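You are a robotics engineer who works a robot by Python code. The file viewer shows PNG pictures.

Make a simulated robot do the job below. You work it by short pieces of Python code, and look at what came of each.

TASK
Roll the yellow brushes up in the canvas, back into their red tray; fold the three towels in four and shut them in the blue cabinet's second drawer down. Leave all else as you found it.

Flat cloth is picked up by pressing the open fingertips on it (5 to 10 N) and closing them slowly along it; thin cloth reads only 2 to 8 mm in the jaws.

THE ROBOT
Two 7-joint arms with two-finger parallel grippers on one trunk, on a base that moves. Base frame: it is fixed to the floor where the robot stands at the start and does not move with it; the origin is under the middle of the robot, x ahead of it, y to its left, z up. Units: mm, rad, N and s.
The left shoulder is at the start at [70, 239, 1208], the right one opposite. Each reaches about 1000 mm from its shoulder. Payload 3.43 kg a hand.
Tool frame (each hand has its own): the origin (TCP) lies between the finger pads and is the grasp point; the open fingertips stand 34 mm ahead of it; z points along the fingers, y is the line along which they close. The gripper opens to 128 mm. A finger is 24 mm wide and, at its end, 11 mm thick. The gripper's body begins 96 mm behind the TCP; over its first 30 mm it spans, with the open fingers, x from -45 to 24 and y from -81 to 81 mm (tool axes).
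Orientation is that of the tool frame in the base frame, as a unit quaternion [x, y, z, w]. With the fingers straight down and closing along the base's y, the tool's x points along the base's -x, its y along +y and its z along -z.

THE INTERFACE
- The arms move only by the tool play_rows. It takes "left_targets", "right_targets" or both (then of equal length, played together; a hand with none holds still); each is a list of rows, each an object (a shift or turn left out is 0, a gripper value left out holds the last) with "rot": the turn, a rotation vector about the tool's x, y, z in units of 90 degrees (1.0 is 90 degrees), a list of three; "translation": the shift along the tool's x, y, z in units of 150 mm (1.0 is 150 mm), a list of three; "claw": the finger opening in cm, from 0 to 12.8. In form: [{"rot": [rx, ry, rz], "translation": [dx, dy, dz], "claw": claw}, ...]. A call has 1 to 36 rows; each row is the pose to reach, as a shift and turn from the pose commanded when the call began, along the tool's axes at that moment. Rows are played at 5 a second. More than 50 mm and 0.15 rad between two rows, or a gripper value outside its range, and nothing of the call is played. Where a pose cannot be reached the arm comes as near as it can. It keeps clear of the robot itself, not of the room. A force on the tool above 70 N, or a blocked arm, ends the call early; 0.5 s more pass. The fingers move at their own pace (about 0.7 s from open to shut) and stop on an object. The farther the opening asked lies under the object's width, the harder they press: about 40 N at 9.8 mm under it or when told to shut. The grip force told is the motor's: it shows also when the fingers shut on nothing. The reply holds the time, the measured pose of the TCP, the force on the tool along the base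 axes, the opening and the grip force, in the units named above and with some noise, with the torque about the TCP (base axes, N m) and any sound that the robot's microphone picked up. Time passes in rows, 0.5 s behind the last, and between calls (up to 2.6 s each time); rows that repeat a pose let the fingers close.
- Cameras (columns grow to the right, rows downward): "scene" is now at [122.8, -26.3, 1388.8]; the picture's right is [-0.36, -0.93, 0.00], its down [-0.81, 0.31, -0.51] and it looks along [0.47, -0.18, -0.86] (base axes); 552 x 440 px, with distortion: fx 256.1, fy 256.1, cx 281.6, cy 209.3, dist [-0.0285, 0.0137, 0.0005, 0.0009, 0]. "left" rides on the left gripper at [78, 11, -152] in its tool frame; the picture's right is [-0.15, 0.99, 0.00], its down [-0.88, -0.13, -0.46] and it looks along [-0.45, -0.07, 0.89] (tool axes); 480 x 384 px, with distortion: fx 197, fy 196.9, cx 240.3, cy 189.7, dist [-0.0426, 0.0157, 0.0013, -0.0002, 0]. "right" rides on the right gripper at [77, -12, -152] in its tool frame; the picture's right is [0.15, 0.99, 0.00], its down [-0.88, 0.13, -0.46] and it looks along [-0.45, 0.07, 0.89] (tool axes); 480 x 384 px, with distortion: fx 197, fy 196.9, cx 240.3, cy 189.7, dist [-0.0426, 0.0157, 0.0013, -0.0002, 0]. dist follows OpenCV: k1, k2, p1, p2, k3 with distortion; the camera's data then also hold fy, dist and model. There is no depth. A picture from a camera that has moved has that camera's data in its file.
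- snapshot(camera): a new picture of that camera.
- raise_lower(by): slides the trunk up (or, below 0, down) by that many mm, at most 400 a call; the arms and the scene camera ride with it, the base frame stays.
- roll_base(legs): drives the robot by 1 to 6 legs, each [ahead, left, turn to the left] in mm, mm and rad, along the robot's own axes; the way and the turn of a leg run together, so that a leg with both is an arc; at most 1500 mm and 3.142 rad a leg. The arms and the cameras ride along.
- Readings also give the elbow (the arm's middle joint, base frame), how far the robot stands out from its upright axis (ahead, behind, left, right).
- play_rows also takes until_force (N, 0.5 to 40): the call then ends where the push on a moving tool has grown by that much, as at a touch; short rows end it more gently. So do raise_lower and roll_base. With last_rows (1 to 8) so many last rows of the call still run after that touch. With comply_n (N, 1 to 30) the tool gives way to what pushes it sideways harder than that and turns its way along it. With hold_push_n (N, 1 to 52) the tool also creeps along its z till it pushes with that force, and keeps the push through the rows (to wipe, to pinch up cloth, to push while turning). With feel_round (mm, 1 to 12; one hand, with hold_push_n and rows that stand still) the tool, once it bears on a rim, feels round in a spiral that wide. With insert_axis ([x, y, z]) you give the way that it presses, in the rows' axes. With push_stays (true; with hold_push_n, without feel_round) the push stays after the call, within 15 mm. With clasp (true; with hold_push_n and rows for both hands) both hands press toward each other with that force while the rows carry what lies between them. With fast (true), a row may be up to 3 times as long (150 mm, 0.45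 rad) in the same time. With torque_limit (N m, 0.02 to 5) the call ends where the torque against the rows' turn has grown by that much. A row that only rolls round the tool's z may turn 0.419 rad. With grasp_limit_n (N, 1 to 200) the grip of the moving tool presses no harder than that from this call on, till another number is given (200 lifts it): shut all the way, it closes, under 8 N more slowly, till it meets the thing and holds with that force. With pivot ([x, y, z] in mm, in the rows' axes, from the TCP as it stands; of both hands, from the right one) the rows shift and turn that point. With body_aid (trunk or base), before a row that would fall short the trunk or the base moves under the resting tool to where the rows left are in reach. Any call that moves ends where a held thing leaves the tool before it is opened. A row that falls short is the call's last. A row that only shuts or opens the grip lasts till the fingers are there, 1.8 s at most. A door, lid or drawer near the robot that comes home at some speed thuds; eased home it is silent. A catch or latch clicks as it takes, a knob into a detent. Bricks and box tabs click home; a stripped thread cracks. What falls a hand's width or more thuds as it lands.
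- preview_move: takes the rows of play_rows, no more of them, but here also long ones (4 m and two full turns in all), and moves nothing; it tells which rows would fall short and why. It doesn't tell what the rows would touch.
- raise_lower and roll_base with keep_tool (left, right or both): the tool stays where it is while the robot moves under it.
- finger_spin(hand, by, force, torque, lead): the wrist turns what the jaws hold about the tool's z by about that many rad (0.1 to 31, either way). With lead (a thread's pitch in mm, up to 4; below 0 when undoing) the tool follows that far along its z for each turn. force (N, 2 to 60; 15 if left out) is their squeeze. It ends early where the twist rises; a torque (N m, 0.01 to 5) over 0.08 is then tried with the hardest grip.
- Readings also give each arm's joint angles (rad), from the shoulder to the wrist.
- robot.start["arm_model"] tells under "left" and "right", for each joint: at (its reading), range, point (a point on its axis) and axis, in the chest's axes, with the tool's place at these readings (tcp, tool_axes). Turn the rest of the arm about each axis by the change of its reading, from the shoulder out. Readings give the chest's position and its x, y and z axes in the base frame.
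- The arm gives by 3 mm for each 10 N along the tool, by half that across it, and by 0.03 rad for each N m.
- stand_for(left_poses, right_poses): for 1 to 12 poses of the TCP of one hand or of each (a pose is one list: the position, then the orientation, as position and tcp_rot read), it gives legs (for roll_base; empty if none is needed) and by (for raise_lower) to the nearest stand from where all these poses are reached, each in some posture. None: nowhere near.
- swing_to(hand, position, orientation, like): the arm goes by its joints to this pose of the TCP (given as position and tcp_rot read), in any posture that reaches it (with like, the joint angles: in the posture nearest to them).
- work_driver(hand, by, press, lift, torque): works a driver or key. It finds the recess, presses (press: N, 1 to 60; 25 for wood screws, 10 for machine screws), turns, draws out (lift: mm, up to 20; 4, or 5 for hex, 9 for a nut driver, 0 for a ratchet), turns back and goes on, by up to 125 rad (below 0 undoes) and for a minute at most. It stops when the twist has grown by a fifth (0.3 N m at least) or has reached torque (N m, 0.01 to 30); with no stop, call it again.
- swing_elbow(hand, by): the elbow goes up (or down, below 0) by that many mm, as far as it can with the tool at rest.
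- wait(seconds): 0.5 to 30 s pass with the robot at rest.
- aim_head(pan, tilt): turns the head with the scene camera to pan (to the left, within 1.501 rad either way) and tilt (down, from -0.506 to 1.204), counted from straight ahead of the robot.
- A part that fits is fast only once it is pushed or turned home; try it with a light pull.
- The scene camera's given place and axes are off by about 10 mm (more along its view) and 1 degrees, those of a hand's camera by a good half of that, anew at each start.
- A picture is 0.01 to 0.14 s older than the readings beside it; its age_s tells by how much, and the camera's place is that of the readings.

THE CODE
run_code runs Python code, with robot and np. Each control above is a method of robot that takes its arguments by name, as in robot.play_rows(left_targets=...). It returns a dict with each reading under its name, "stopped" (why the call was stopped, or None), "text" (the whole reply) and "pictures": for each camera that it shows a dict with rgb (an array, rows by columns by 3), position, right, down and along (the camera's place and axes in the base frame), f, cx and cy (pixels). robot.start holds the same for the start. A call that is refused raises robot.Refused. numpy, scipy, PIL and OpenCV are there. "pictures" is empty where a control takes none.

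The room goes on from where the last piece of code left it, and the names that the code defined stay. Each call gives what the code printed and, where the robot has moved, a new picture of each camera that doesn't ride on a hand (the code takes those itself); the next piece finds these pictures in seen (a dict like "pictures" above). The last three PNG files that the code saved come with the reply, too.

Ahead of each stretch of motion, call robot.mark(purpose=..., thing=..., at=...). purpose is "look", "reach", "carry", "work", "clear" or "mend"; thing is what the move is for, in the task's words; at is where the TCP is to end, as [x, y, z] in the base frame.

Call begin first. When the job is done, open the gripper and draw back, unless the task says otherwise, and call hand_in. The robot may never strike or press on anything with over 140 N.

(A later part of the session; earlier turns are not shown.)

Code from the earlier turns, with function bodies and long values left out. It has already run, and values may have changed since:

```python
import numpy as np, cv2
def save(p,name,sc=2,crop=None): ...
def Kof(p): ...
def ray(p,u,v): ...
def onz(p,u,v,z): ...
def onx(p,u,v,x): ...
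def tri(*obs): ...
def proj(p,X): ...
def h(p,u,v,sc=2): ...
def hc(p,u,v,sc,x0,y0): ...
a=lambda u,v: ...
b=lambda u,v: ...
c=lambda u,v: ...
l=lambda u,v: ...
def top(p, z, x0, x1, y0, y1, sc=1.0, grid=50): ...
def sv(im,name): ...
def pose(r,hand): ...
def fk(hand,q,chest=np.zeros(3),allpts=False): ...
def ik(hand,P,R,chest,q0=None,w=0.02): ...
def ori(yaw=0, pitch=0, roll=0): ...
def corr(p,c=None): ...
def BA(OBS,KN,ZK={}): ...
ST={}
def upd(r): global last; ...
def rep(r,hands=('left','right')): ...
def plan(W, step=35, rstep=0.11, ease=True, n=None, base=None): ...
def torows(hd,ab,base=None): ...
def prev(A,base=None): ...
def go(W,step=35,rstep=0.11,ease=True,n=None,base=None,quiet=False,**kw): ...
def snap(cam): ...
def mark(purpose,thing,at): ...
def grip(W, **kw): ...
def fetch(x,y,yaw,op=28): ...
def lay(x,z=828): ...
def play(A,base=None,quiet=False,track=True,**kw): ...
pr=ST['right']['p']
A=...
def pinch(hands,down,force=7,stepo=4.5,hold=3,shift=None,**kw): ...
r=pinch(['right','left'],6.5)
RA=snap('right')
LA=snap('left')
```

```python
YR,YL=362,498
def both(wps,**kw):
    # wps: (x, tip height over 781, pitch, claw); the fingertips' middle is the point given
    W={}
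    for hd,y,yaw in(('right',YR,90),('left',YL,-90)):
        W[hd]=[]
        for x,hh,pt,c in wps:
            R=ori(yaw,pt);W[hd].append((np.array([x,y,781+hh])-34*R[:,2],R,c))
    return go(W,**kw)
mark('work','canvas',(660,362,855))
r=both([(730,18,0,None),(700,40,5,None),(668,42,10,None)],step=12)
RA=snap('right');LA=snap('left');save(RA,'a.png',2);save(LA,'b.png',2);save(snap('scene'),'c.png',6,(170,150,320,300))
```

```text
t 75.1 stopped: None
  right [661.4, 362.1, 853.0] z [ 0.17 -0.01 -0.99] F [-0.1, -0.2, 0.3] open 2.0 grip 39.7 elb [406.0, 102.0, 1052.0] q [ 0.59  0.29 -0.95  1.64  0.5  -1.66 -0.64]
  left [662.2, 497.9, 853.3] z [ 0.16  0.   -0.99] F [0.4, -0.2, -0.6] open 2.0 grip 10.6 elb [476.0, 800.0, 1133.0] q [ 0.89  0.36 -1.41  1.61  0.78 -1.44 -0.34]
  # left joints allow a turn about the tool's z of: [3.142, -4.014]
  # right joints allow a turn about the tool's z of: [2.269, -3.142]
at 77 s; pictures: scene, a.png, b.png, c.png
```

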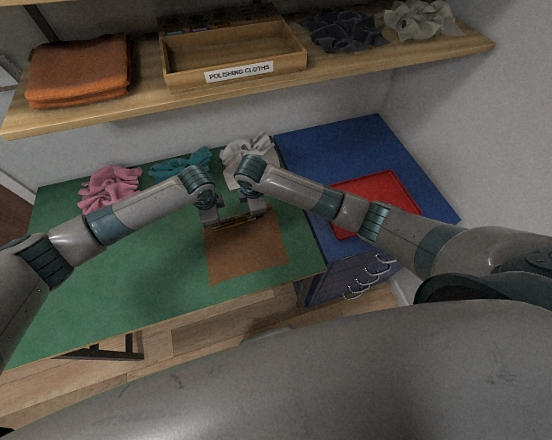

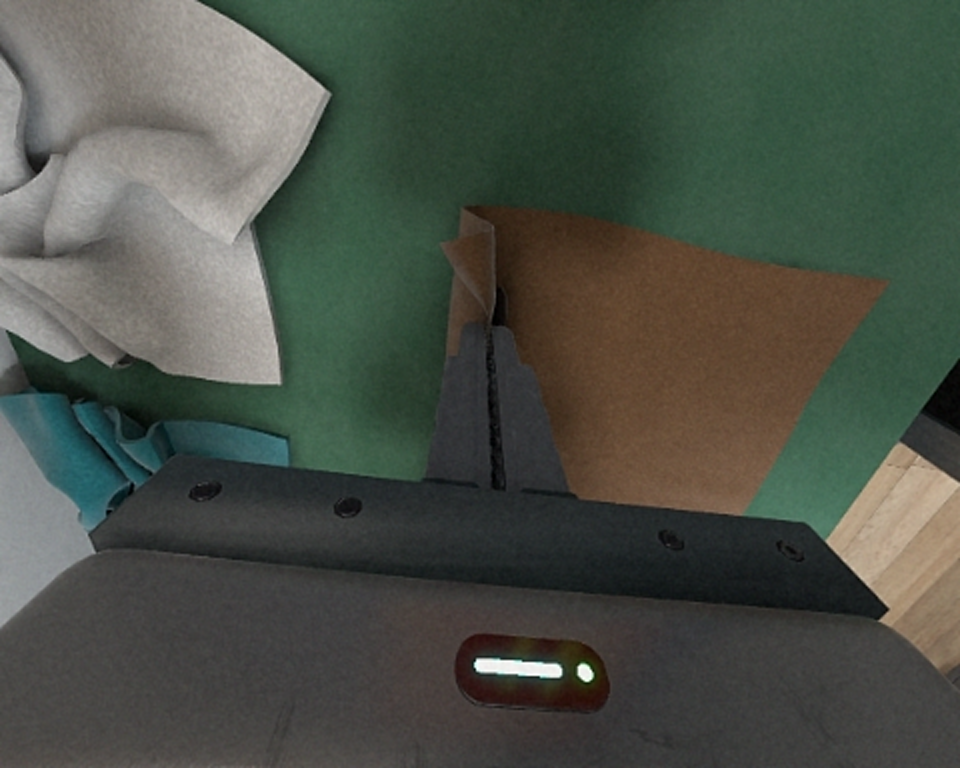

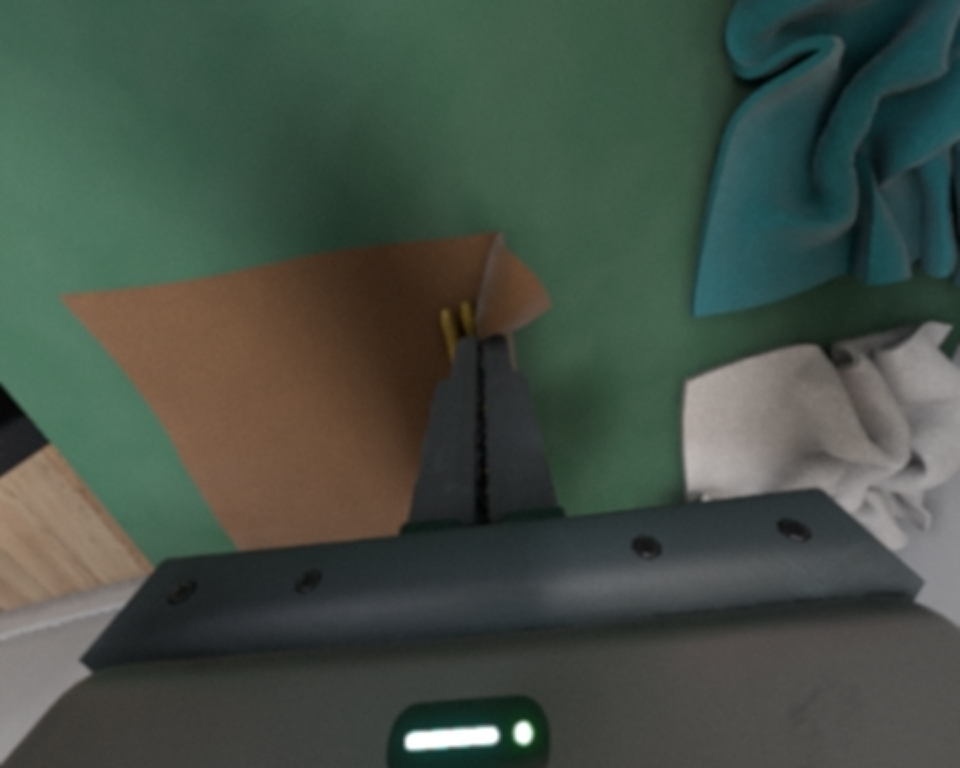

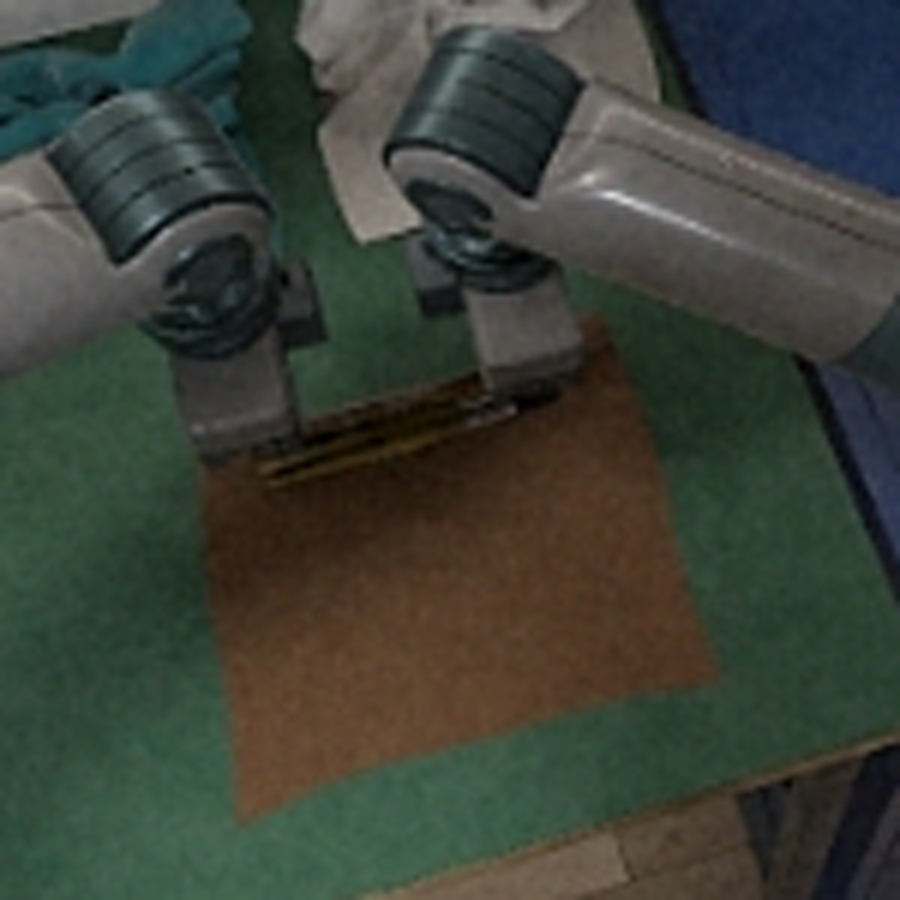

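```python
SA=snap('scene')
sv(np.hstack([top(LA,786,430,780,430,620,2.6),top(RA,786,430,780,240,430,2.6)]),'a.png')
sv(top(SA,786,430,780,240,620,2.6),'b.png')
def br(im,g=0.6): return (255*(im/255.)**g).astype(np.uint8)
sv(np.hstack([br(cv2.resize(LA['rgb'][100:200,190:290],None,fx=6,fy=6,interpolation=cv2.INTER_CUBIC)),br(cv2.resize(RA['rgb'][90:190,200:300],None,fx=6,fy=6,interpolation=cv2.INTER_CUBIC))]),'c.png')
```

```text
at 80 s; pictures: a.png, b.png, c.png
```

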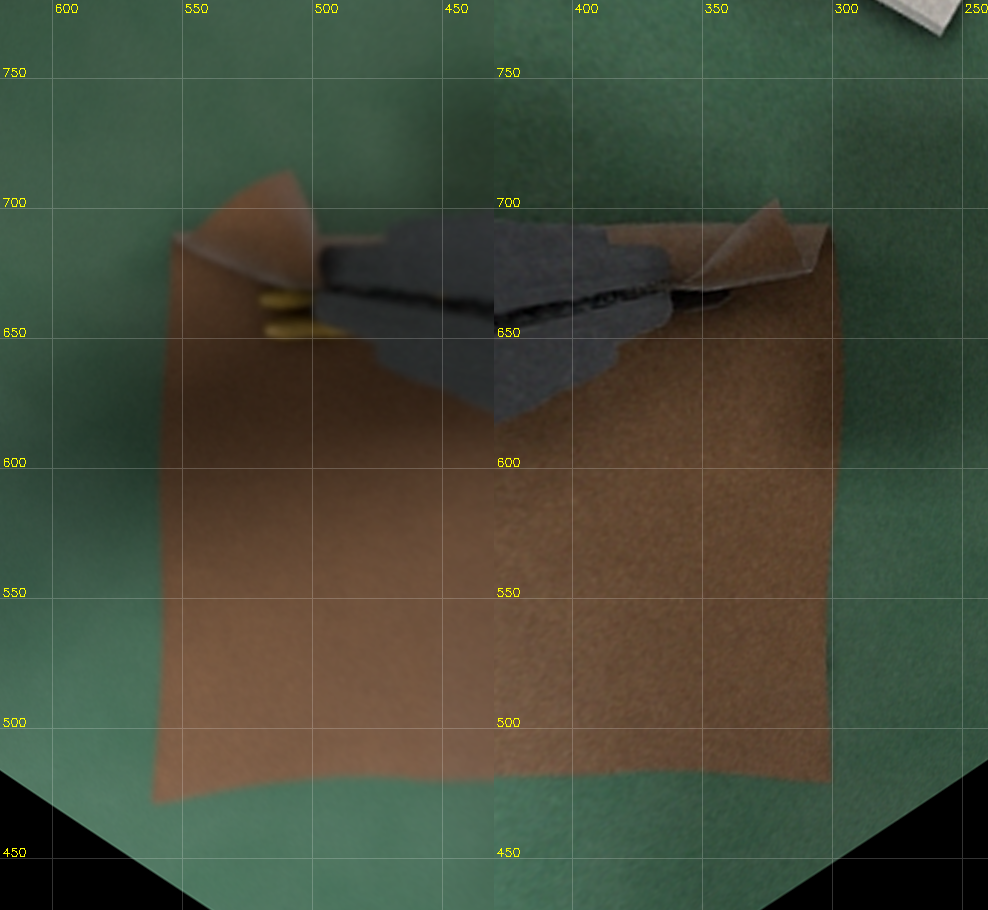

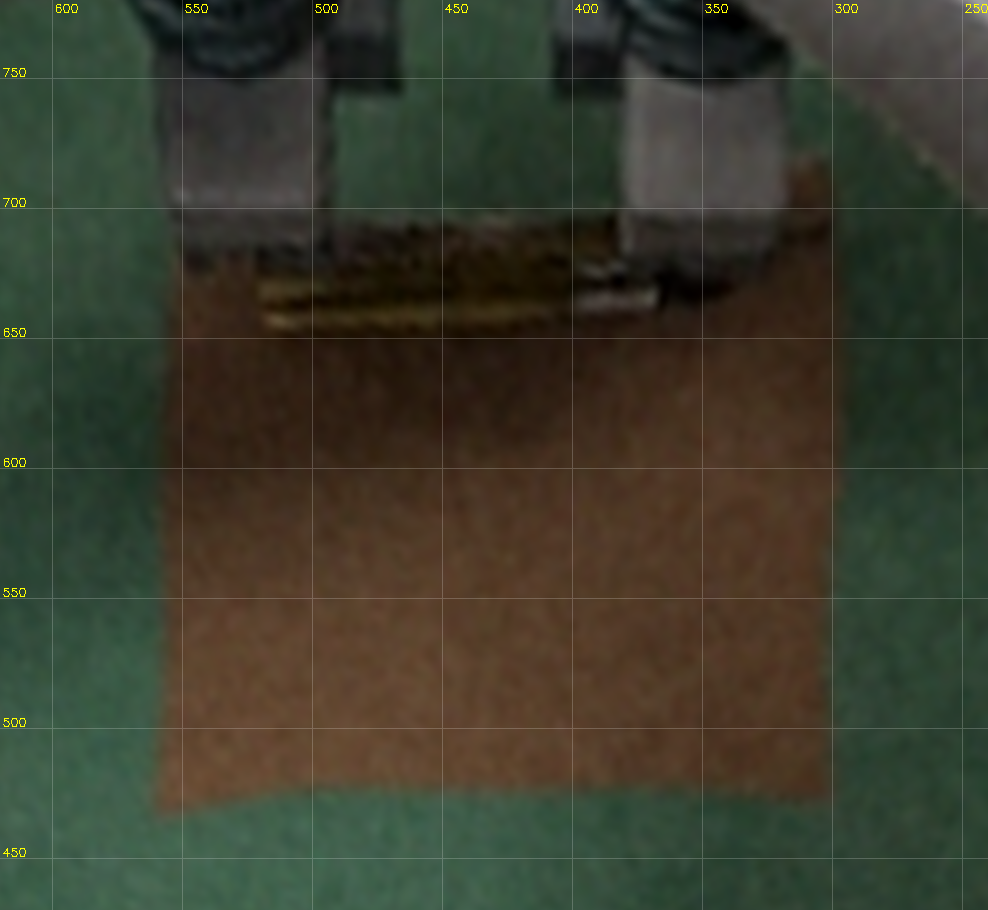

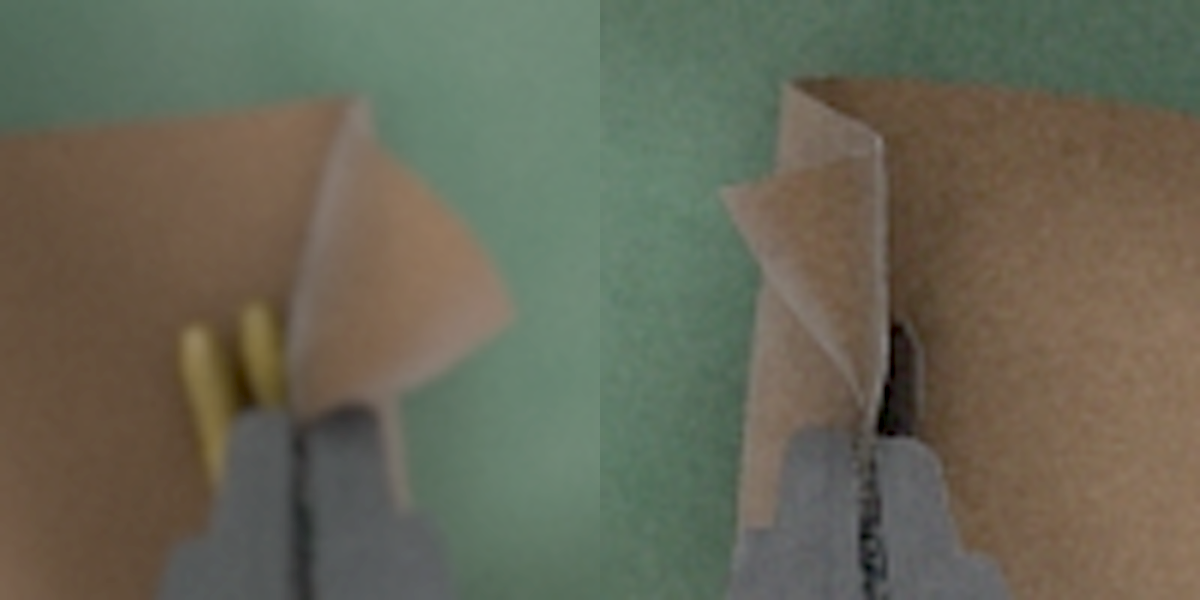

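```python
mark('work','canvas',(605,362,820))
r=both([(642,37,20,0),(624,24,28,0),(619,9,30,0)],step=12)
RA=snap('right');LA=snap('left')
def zoomh(LA,RA,sc=4,box=(160,70,320,220)):
    x0,y0,x1,y1=box
    return np.hstack([br(cv2.resize(P['rgb'][y0:y1,x0:x1],None,fx=sc,fy=sc,interpolation=cv2.INTER_CUBIC),0.7) for P in(RA,LA)])
sv(zoomh(LA,RA),'a.png')
sv(np.hstack([top(LA,786,430,780,430,620,2.6),top(RA,786,430,780,240,430,2.6)]),'b.png')
save(snap('scene'),'c.png',6,(170,150,320,300))
```

```text
t 83.3 stopped: None
  right [601.5, 362.9, 817.1] z [ 0.5  -0.   -0.87] F [-0.8, 0.4, 0.1] open 2.0 grip 40.0 elb [322.0, 66.0, 1014.0] q [ 0.38  0.38 -1.09  1.86  0.04 -1.46 -0.43]
  left [601.5, 497.3, 817.8] z [ 0.5   0.01 -0.87] F [-0.2, 1.1, -0.3] open 2.0 grip 11.4 elb [422.0, 823.0, 1086.0] q [ 0.73  0.42 -1.57  1.84  0.21 -1.43 -0.04]
  # left joints allow a turn about the tool's z of: [3.84, -3.491]
  # right joints allow a turn about the tool's z of: [2.269, -3.84]
at 83 s; pictures: scene, a.png, b.png, c.png
```

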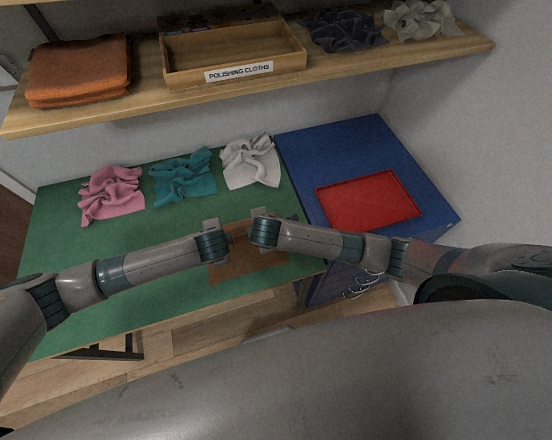

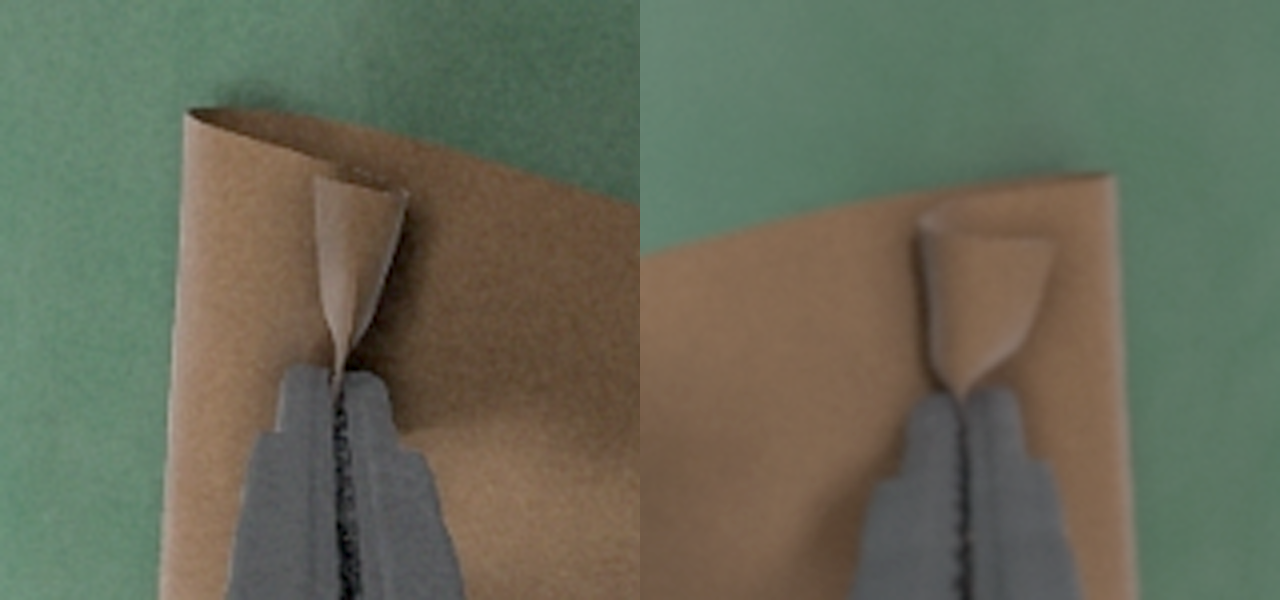

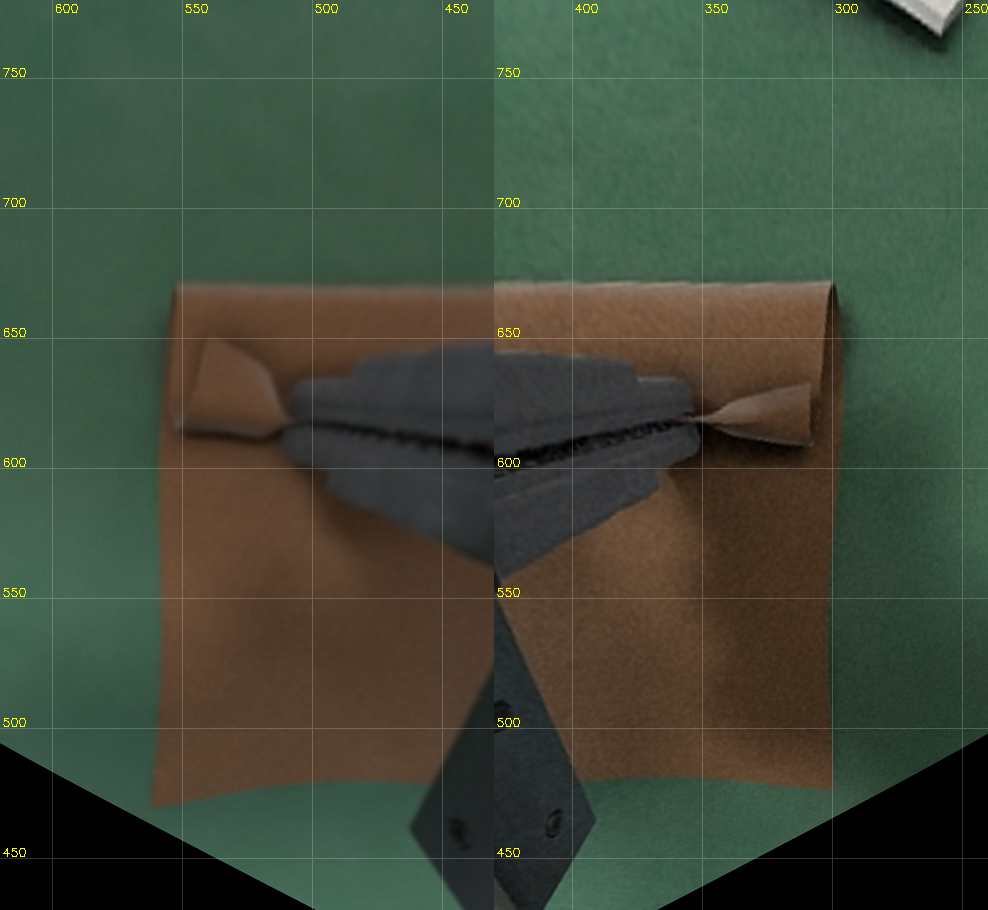

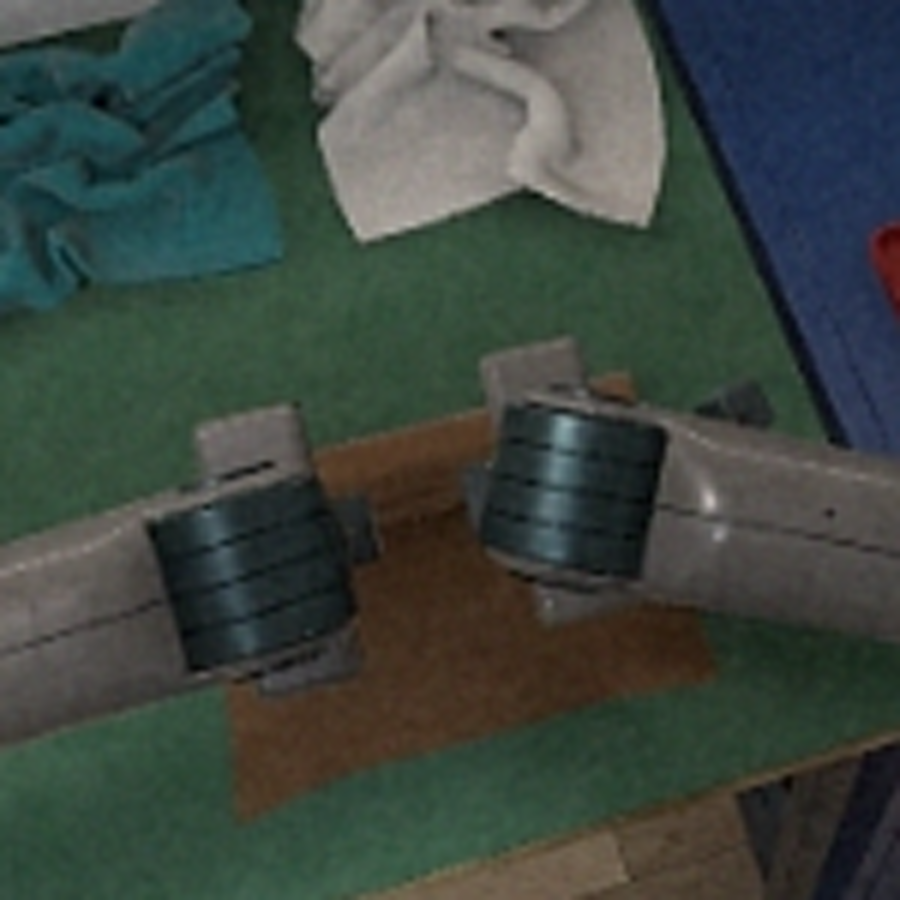

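```python
mark('clear','canvas',(590,362,845))
r=both([(615,11,30,16),(606,22,25,24),(606,40,15,40)],step=7)
def look(z=786,x0=430,x1=780,sc=2.6):
    global RA,LA,SA
    RA=snap('right');LA=snap('left');SA=snap('scene')
    sv(zoomh(LA,RA),'a.png')
    sv(np.hstack([top(LA,z,x0,x1,430,620,sc),top(RA,z,x0,x1,240,430,sc)]),'b.png')
    save(SA,'c.png',6,(170,170,320,310))
look()
```

```text
t 85.3 stopped: None
  right [596.2, 363.2, 851.6] z [ 0.26 -0.   -0.96] F [-0.7, 0.7, -0.1] open 39.1 grip 0.0 elb [359.0, 77.0, 1029.0] q [ 0.47  0.35 -1.    1.87  0.36 -1.68 -0.53]
  left [596.3, 497.8, 851.6] z [ 0.26  0.   -0.97] F [-0.1, 0.7, -1.3] open 39.1 grip 0.2 elb [448.0, 823.0, 1112.0] q [ 0.81  0.42 -1.47  1.85  0.59 -1.5  -0.16]
  # left joints allow a turn about the tool's z of: [3.665, -3.84]
  # right joints allow a turn about the tool's z of: [2.269, -3.665]
at 85 s; pictures: scene, a.png, b.png, c.png
```

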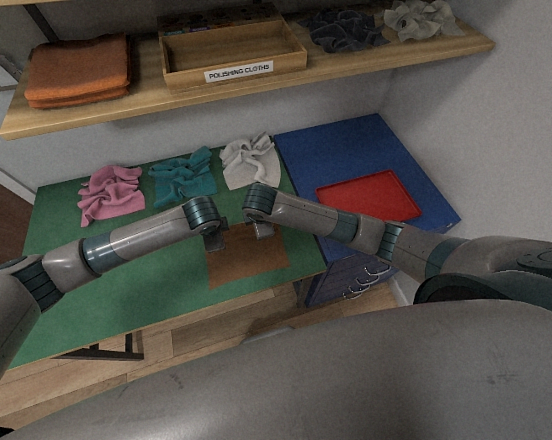

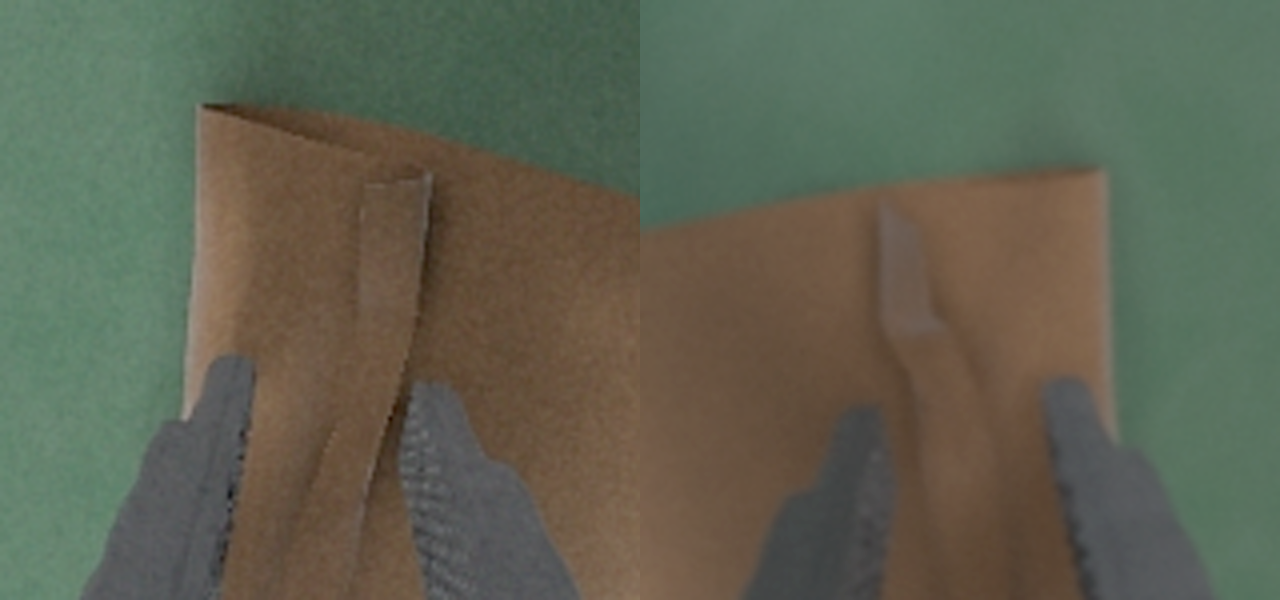

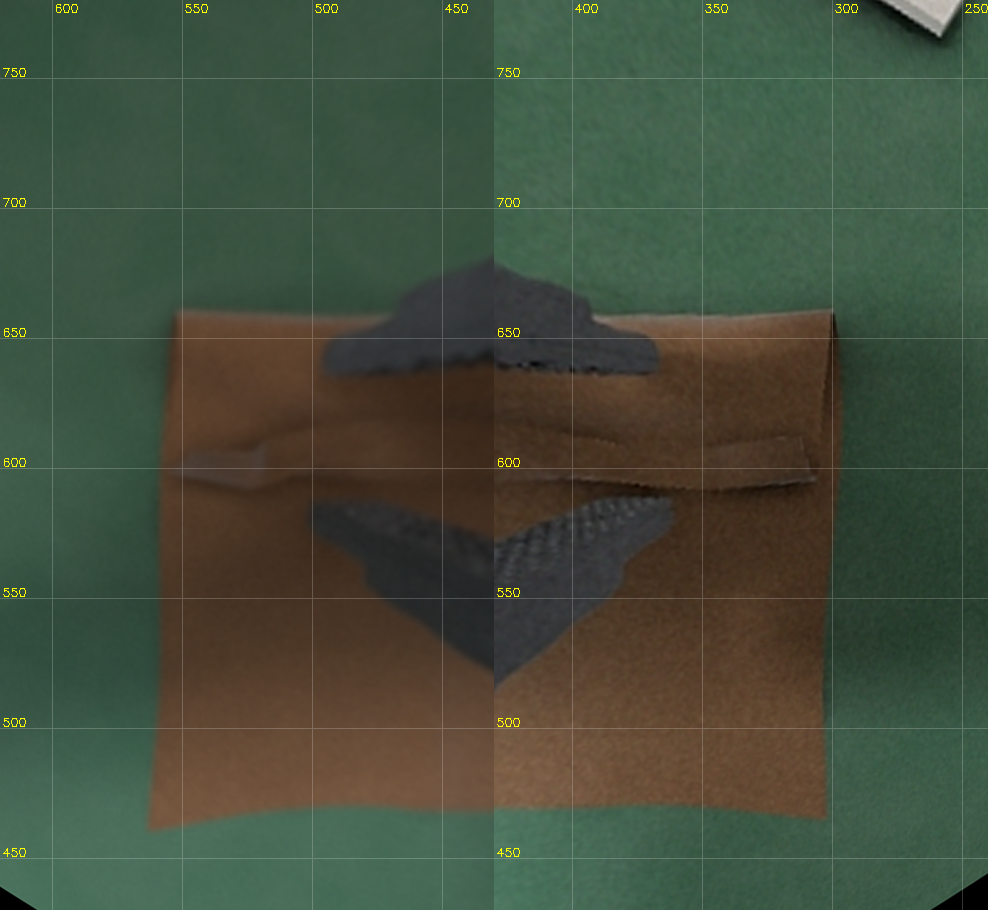

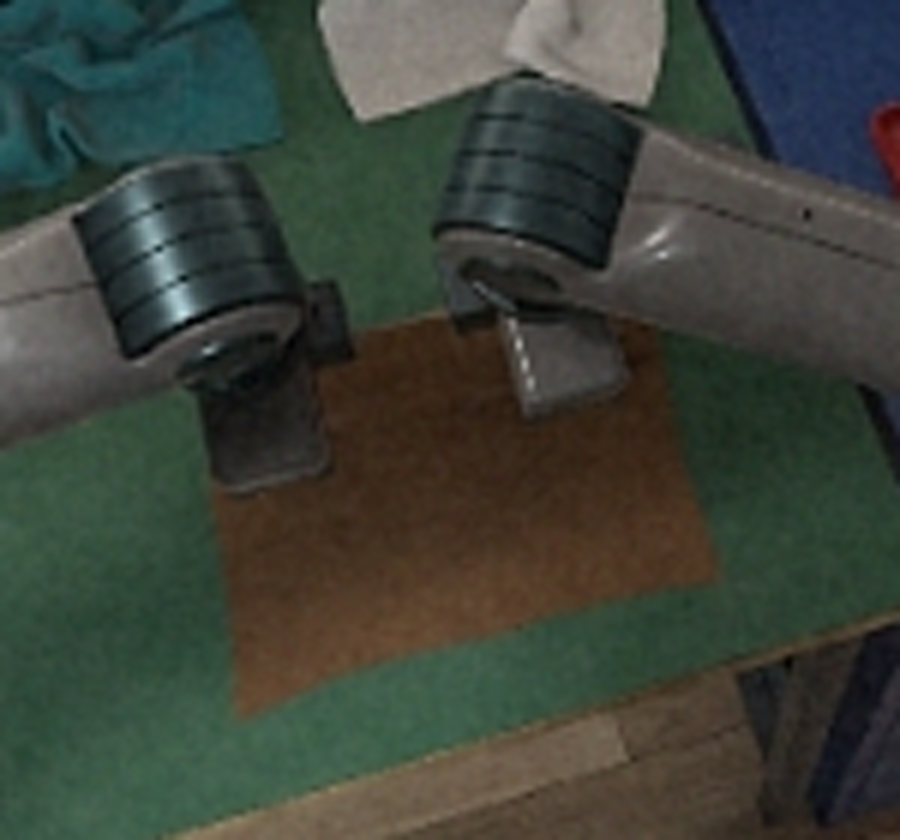

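```python
mark('reach','canvas',(486,362,818))
r=both([(520,32,3,38),(486,6,0,38)],step=25)
look()
```

```text
t 87.3 stopped: None
  right [485.8, 362.6, 819.5] z [ 0. -0. -1.] F [-0.1, 0.4, 0.4] open 39.1 grip 0.0 elb [314.0, 73.0, 1009.0] q [ 0.35  0.36 -1.01  1.94  0.49 -1.8  -0.48]
  left [485.7, 498.1, 820.1] z [-0.  0. -1.] F [0.5, -0.6, -0.1] open 39.1 grip 0.2 elb [420.0, 828.0, 1088.0] q [ 0.72  0.43 -1.49  1.91  0.75 -1.55 -0.12]
  # left joints allow a turn about the tool's z of: [3.491, -4.189]
  # right joints allow a turn about the tool's z of: [2.443, -3.491]
at 87 s; pictures: scene, a.png, b.png, c.png
```

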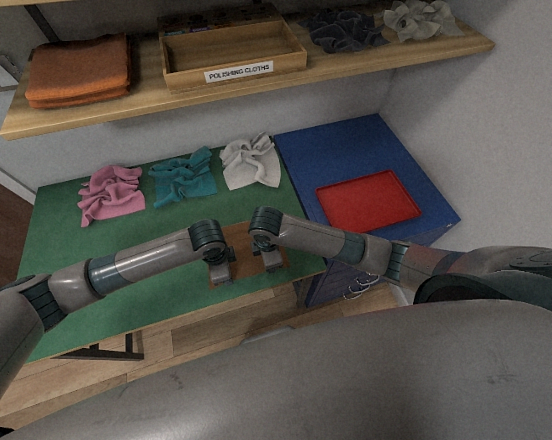

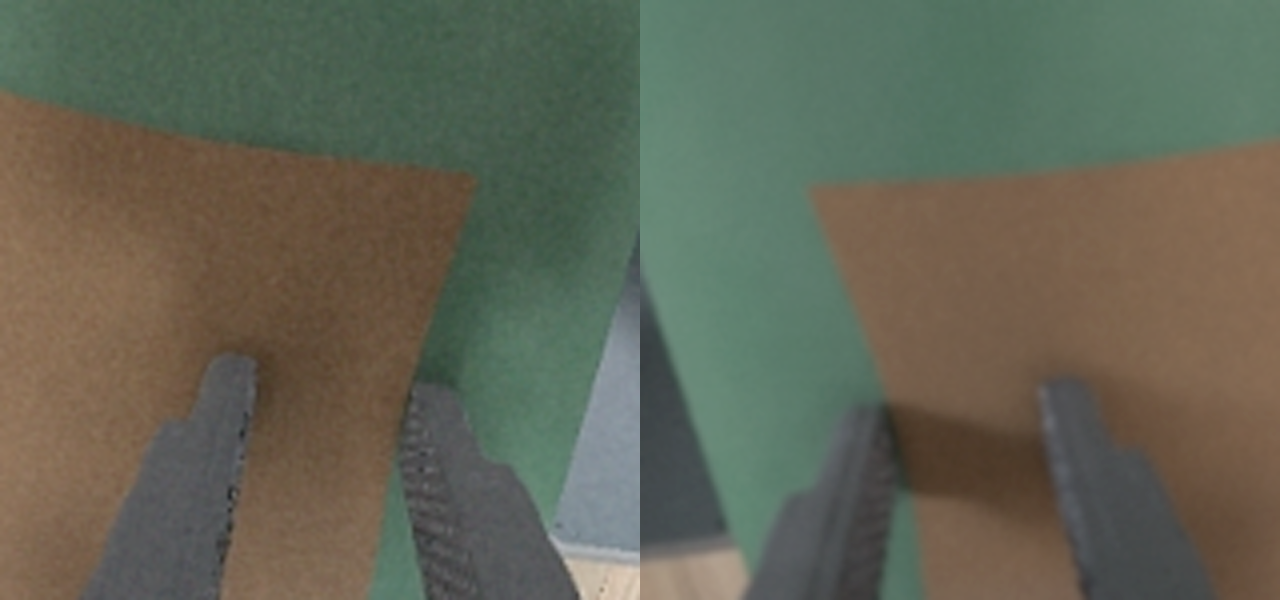

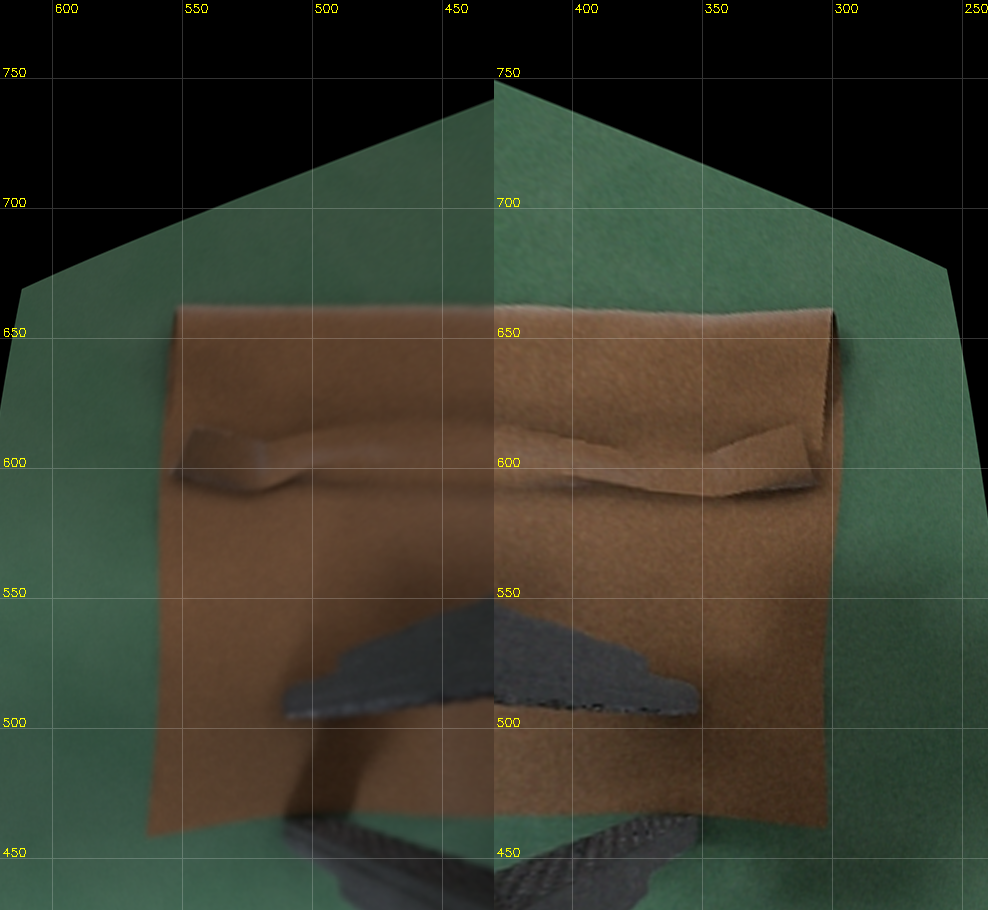

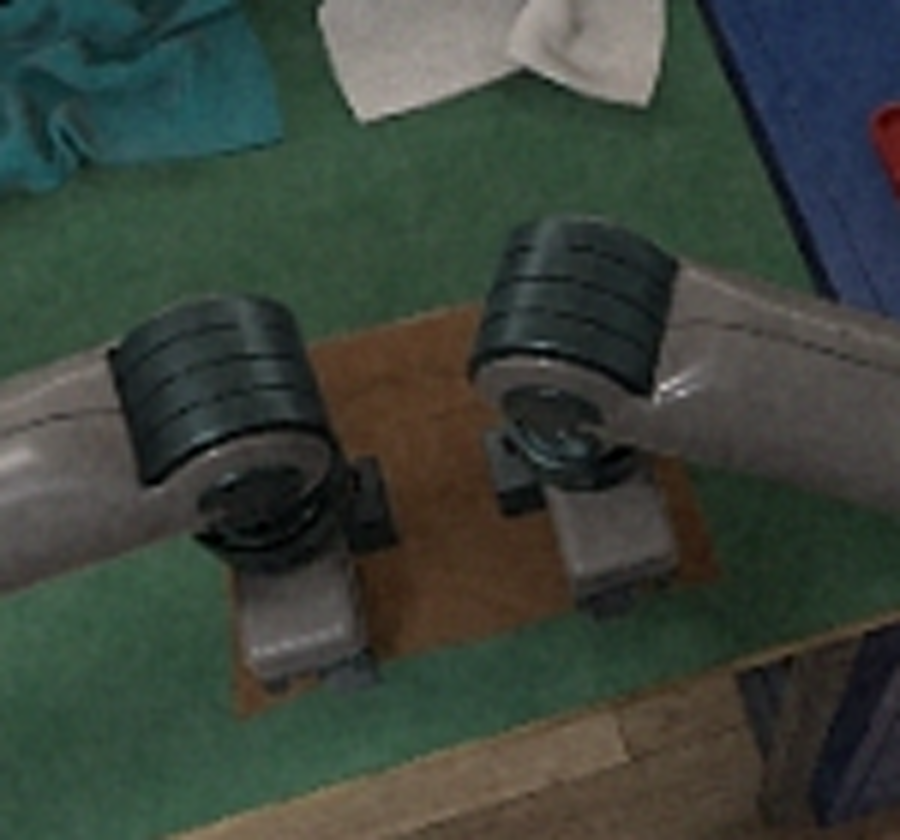

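```python
for hd in ST: ST[hd]['tgt']=None
def pinch(hands,down,force=7,stepo=4.5,hold=3,shift=None,pre=None,**kw):
    o0=max(ST[hd]['o'] for hd in hands);n=int(np.ceil(o0/stepo));A={}
    for hd in hands:
        p=ST[hd]['p']+(0 if pre is None else np.array(pre[hd],float));R=ST[hd]['R'];z=R[:,2];d=down[hd] if isinstance(down,dict) else down
        sh=np.zeros(3) if shift is None or hd not in shift else np.array(shift[hd],float)
        rows=[(p+z*d*0.7,R,None)]+[(p+z*d,R,None)]*hold
        rows+=[(p+z*d+sh*max(i-1,0)/n,R,ST[hd]['o']*(1-i/n)) for i in range(1,n+1)]+[(p+z*d+sh,R,0)]*2
        A[hd]=rows
    return play(A,hold_push_n=force,grasp_limit_n=200,**kw)
mark('work','canvas',(502,362,814))
r=pinch(['right','left'],5,shift={'right':(17,0,0),'left':(17,0,0)},pre={'right':(-1.5,0,0),'left':(-1.5,0,0)})
look()
```

```text
t 95.4 stopped: None
  right [499.8, 363.2, 815.2] z [-0.  0. -1.] F [-2.3, -0.2, 5.4] open 2.4 grip 5.0 elb [323.0, 76.0, 1012.0] q [ 0.38  0.35 -1.    1.89  0.52 -1.77 -0.5 ]
  left [500.2, 497.4, 815.0] z [-0.  0. -1.] F [-3.0, 0.7, 8.7] open 2.0 grip 6.9 elb [424.0, 825.0, 1089.0] q [ 0.73  0.43 -1.48  1.86  0.77 -1.53 -0.16]
  # left joints allow a turn about the tool's z of: [3.491, -4.189]
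  # right joints allow a turn about the tool's z of: [2.443, -3.491]
at 95 s; pictures: scene, a.png, b.png, c.png
```

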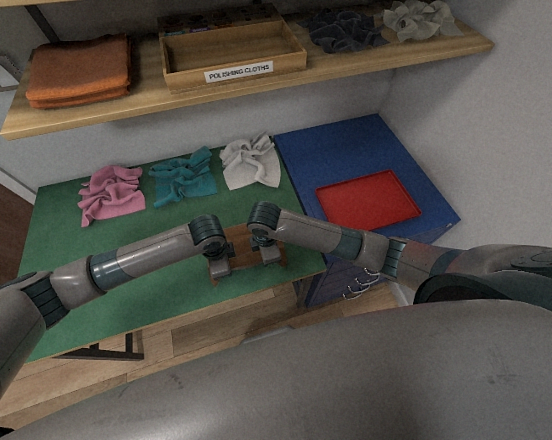

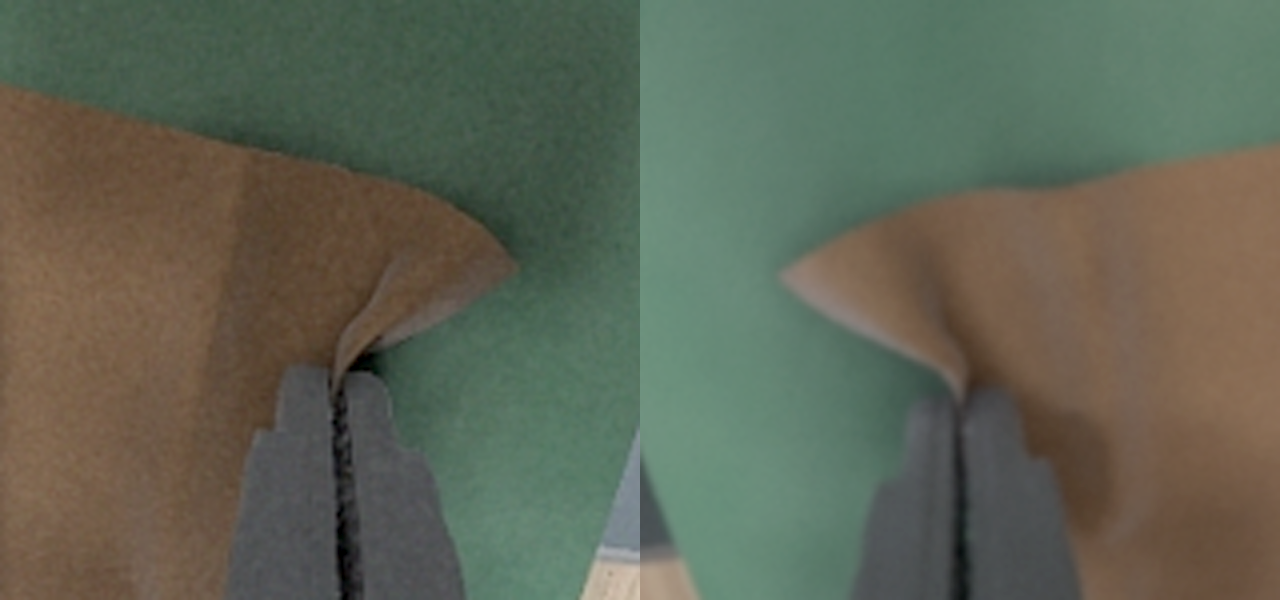

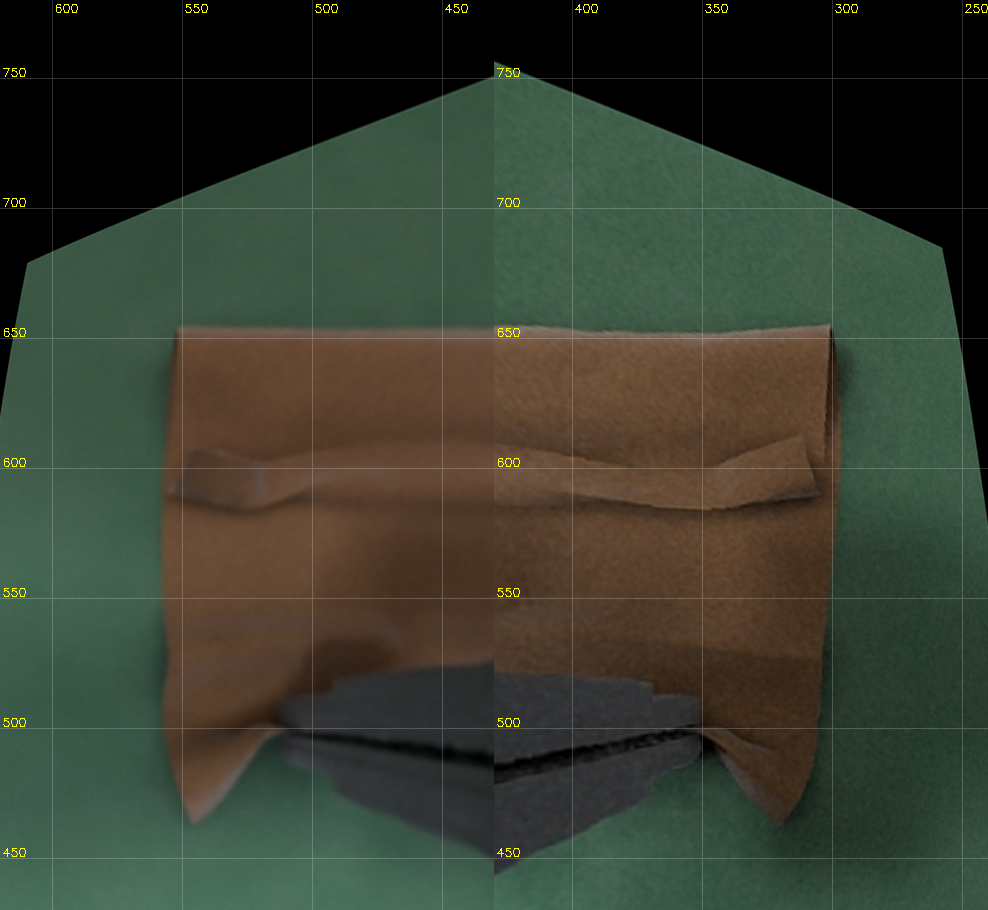

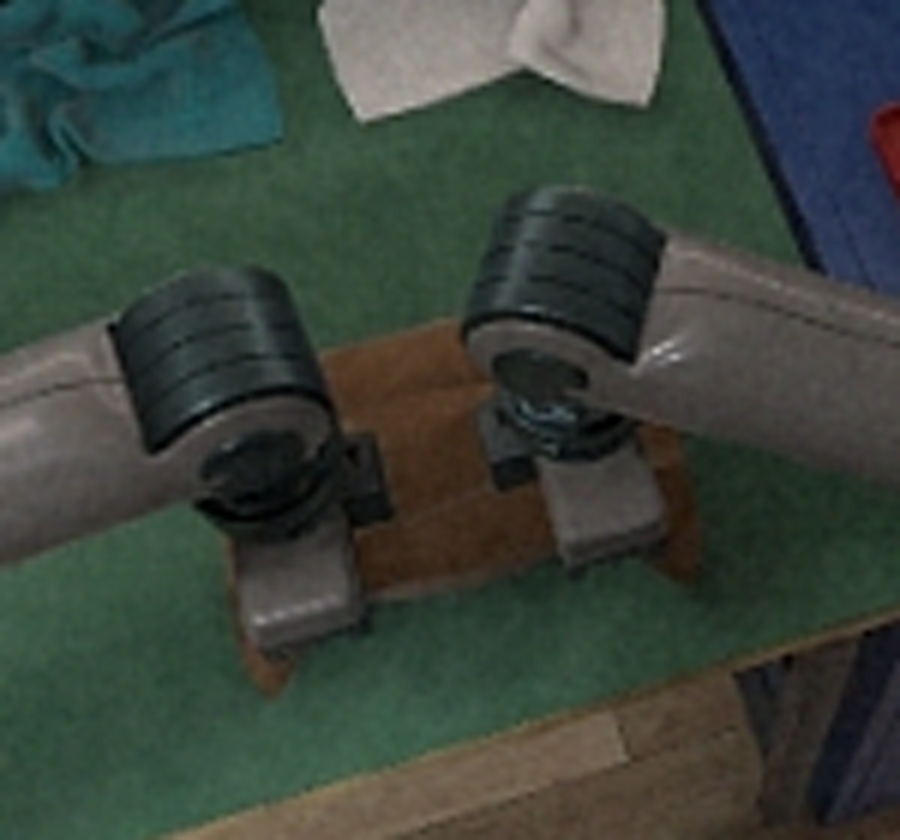

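```python
mark('work','canvas',(604,362,925))
r=both([(507,28,2,0),(540,76,6,None),(585,104,10,None),(610,110,12,None)],step=18,grasp_limit_n=35)
look()
```

```text
t 98.3 stopped: None
  right [604.3, 362.0, 923.1] z [ 0.21 -0.   -0.98] F [-0.2, 2.6, -0.2] open 2.0 grip 40.2 elb [403.0, 74.0, 1060.0] q [ 0.6   0.36 -0.99  1.96  0.54 -1.84 -0.46]
  left [603.8, 497.8, 921.1] z [ 0.21 -0.   -0.98] F [-0.4, -1.7, -1.1] open 2.0 grip 40.1 elb [473.0, 827.0, 1144.0] q [ 0.91  0.43 -1.4   1.93  0.76 -1.62 -0.17]
  # left joints allow a turn about the tool's z of: [3.491, -3.84]
  # right joints allow a turn about the tool's z of: [2.443, -3.491]
at 98 s; pictures: scene, a.png, b.png, c.png
```

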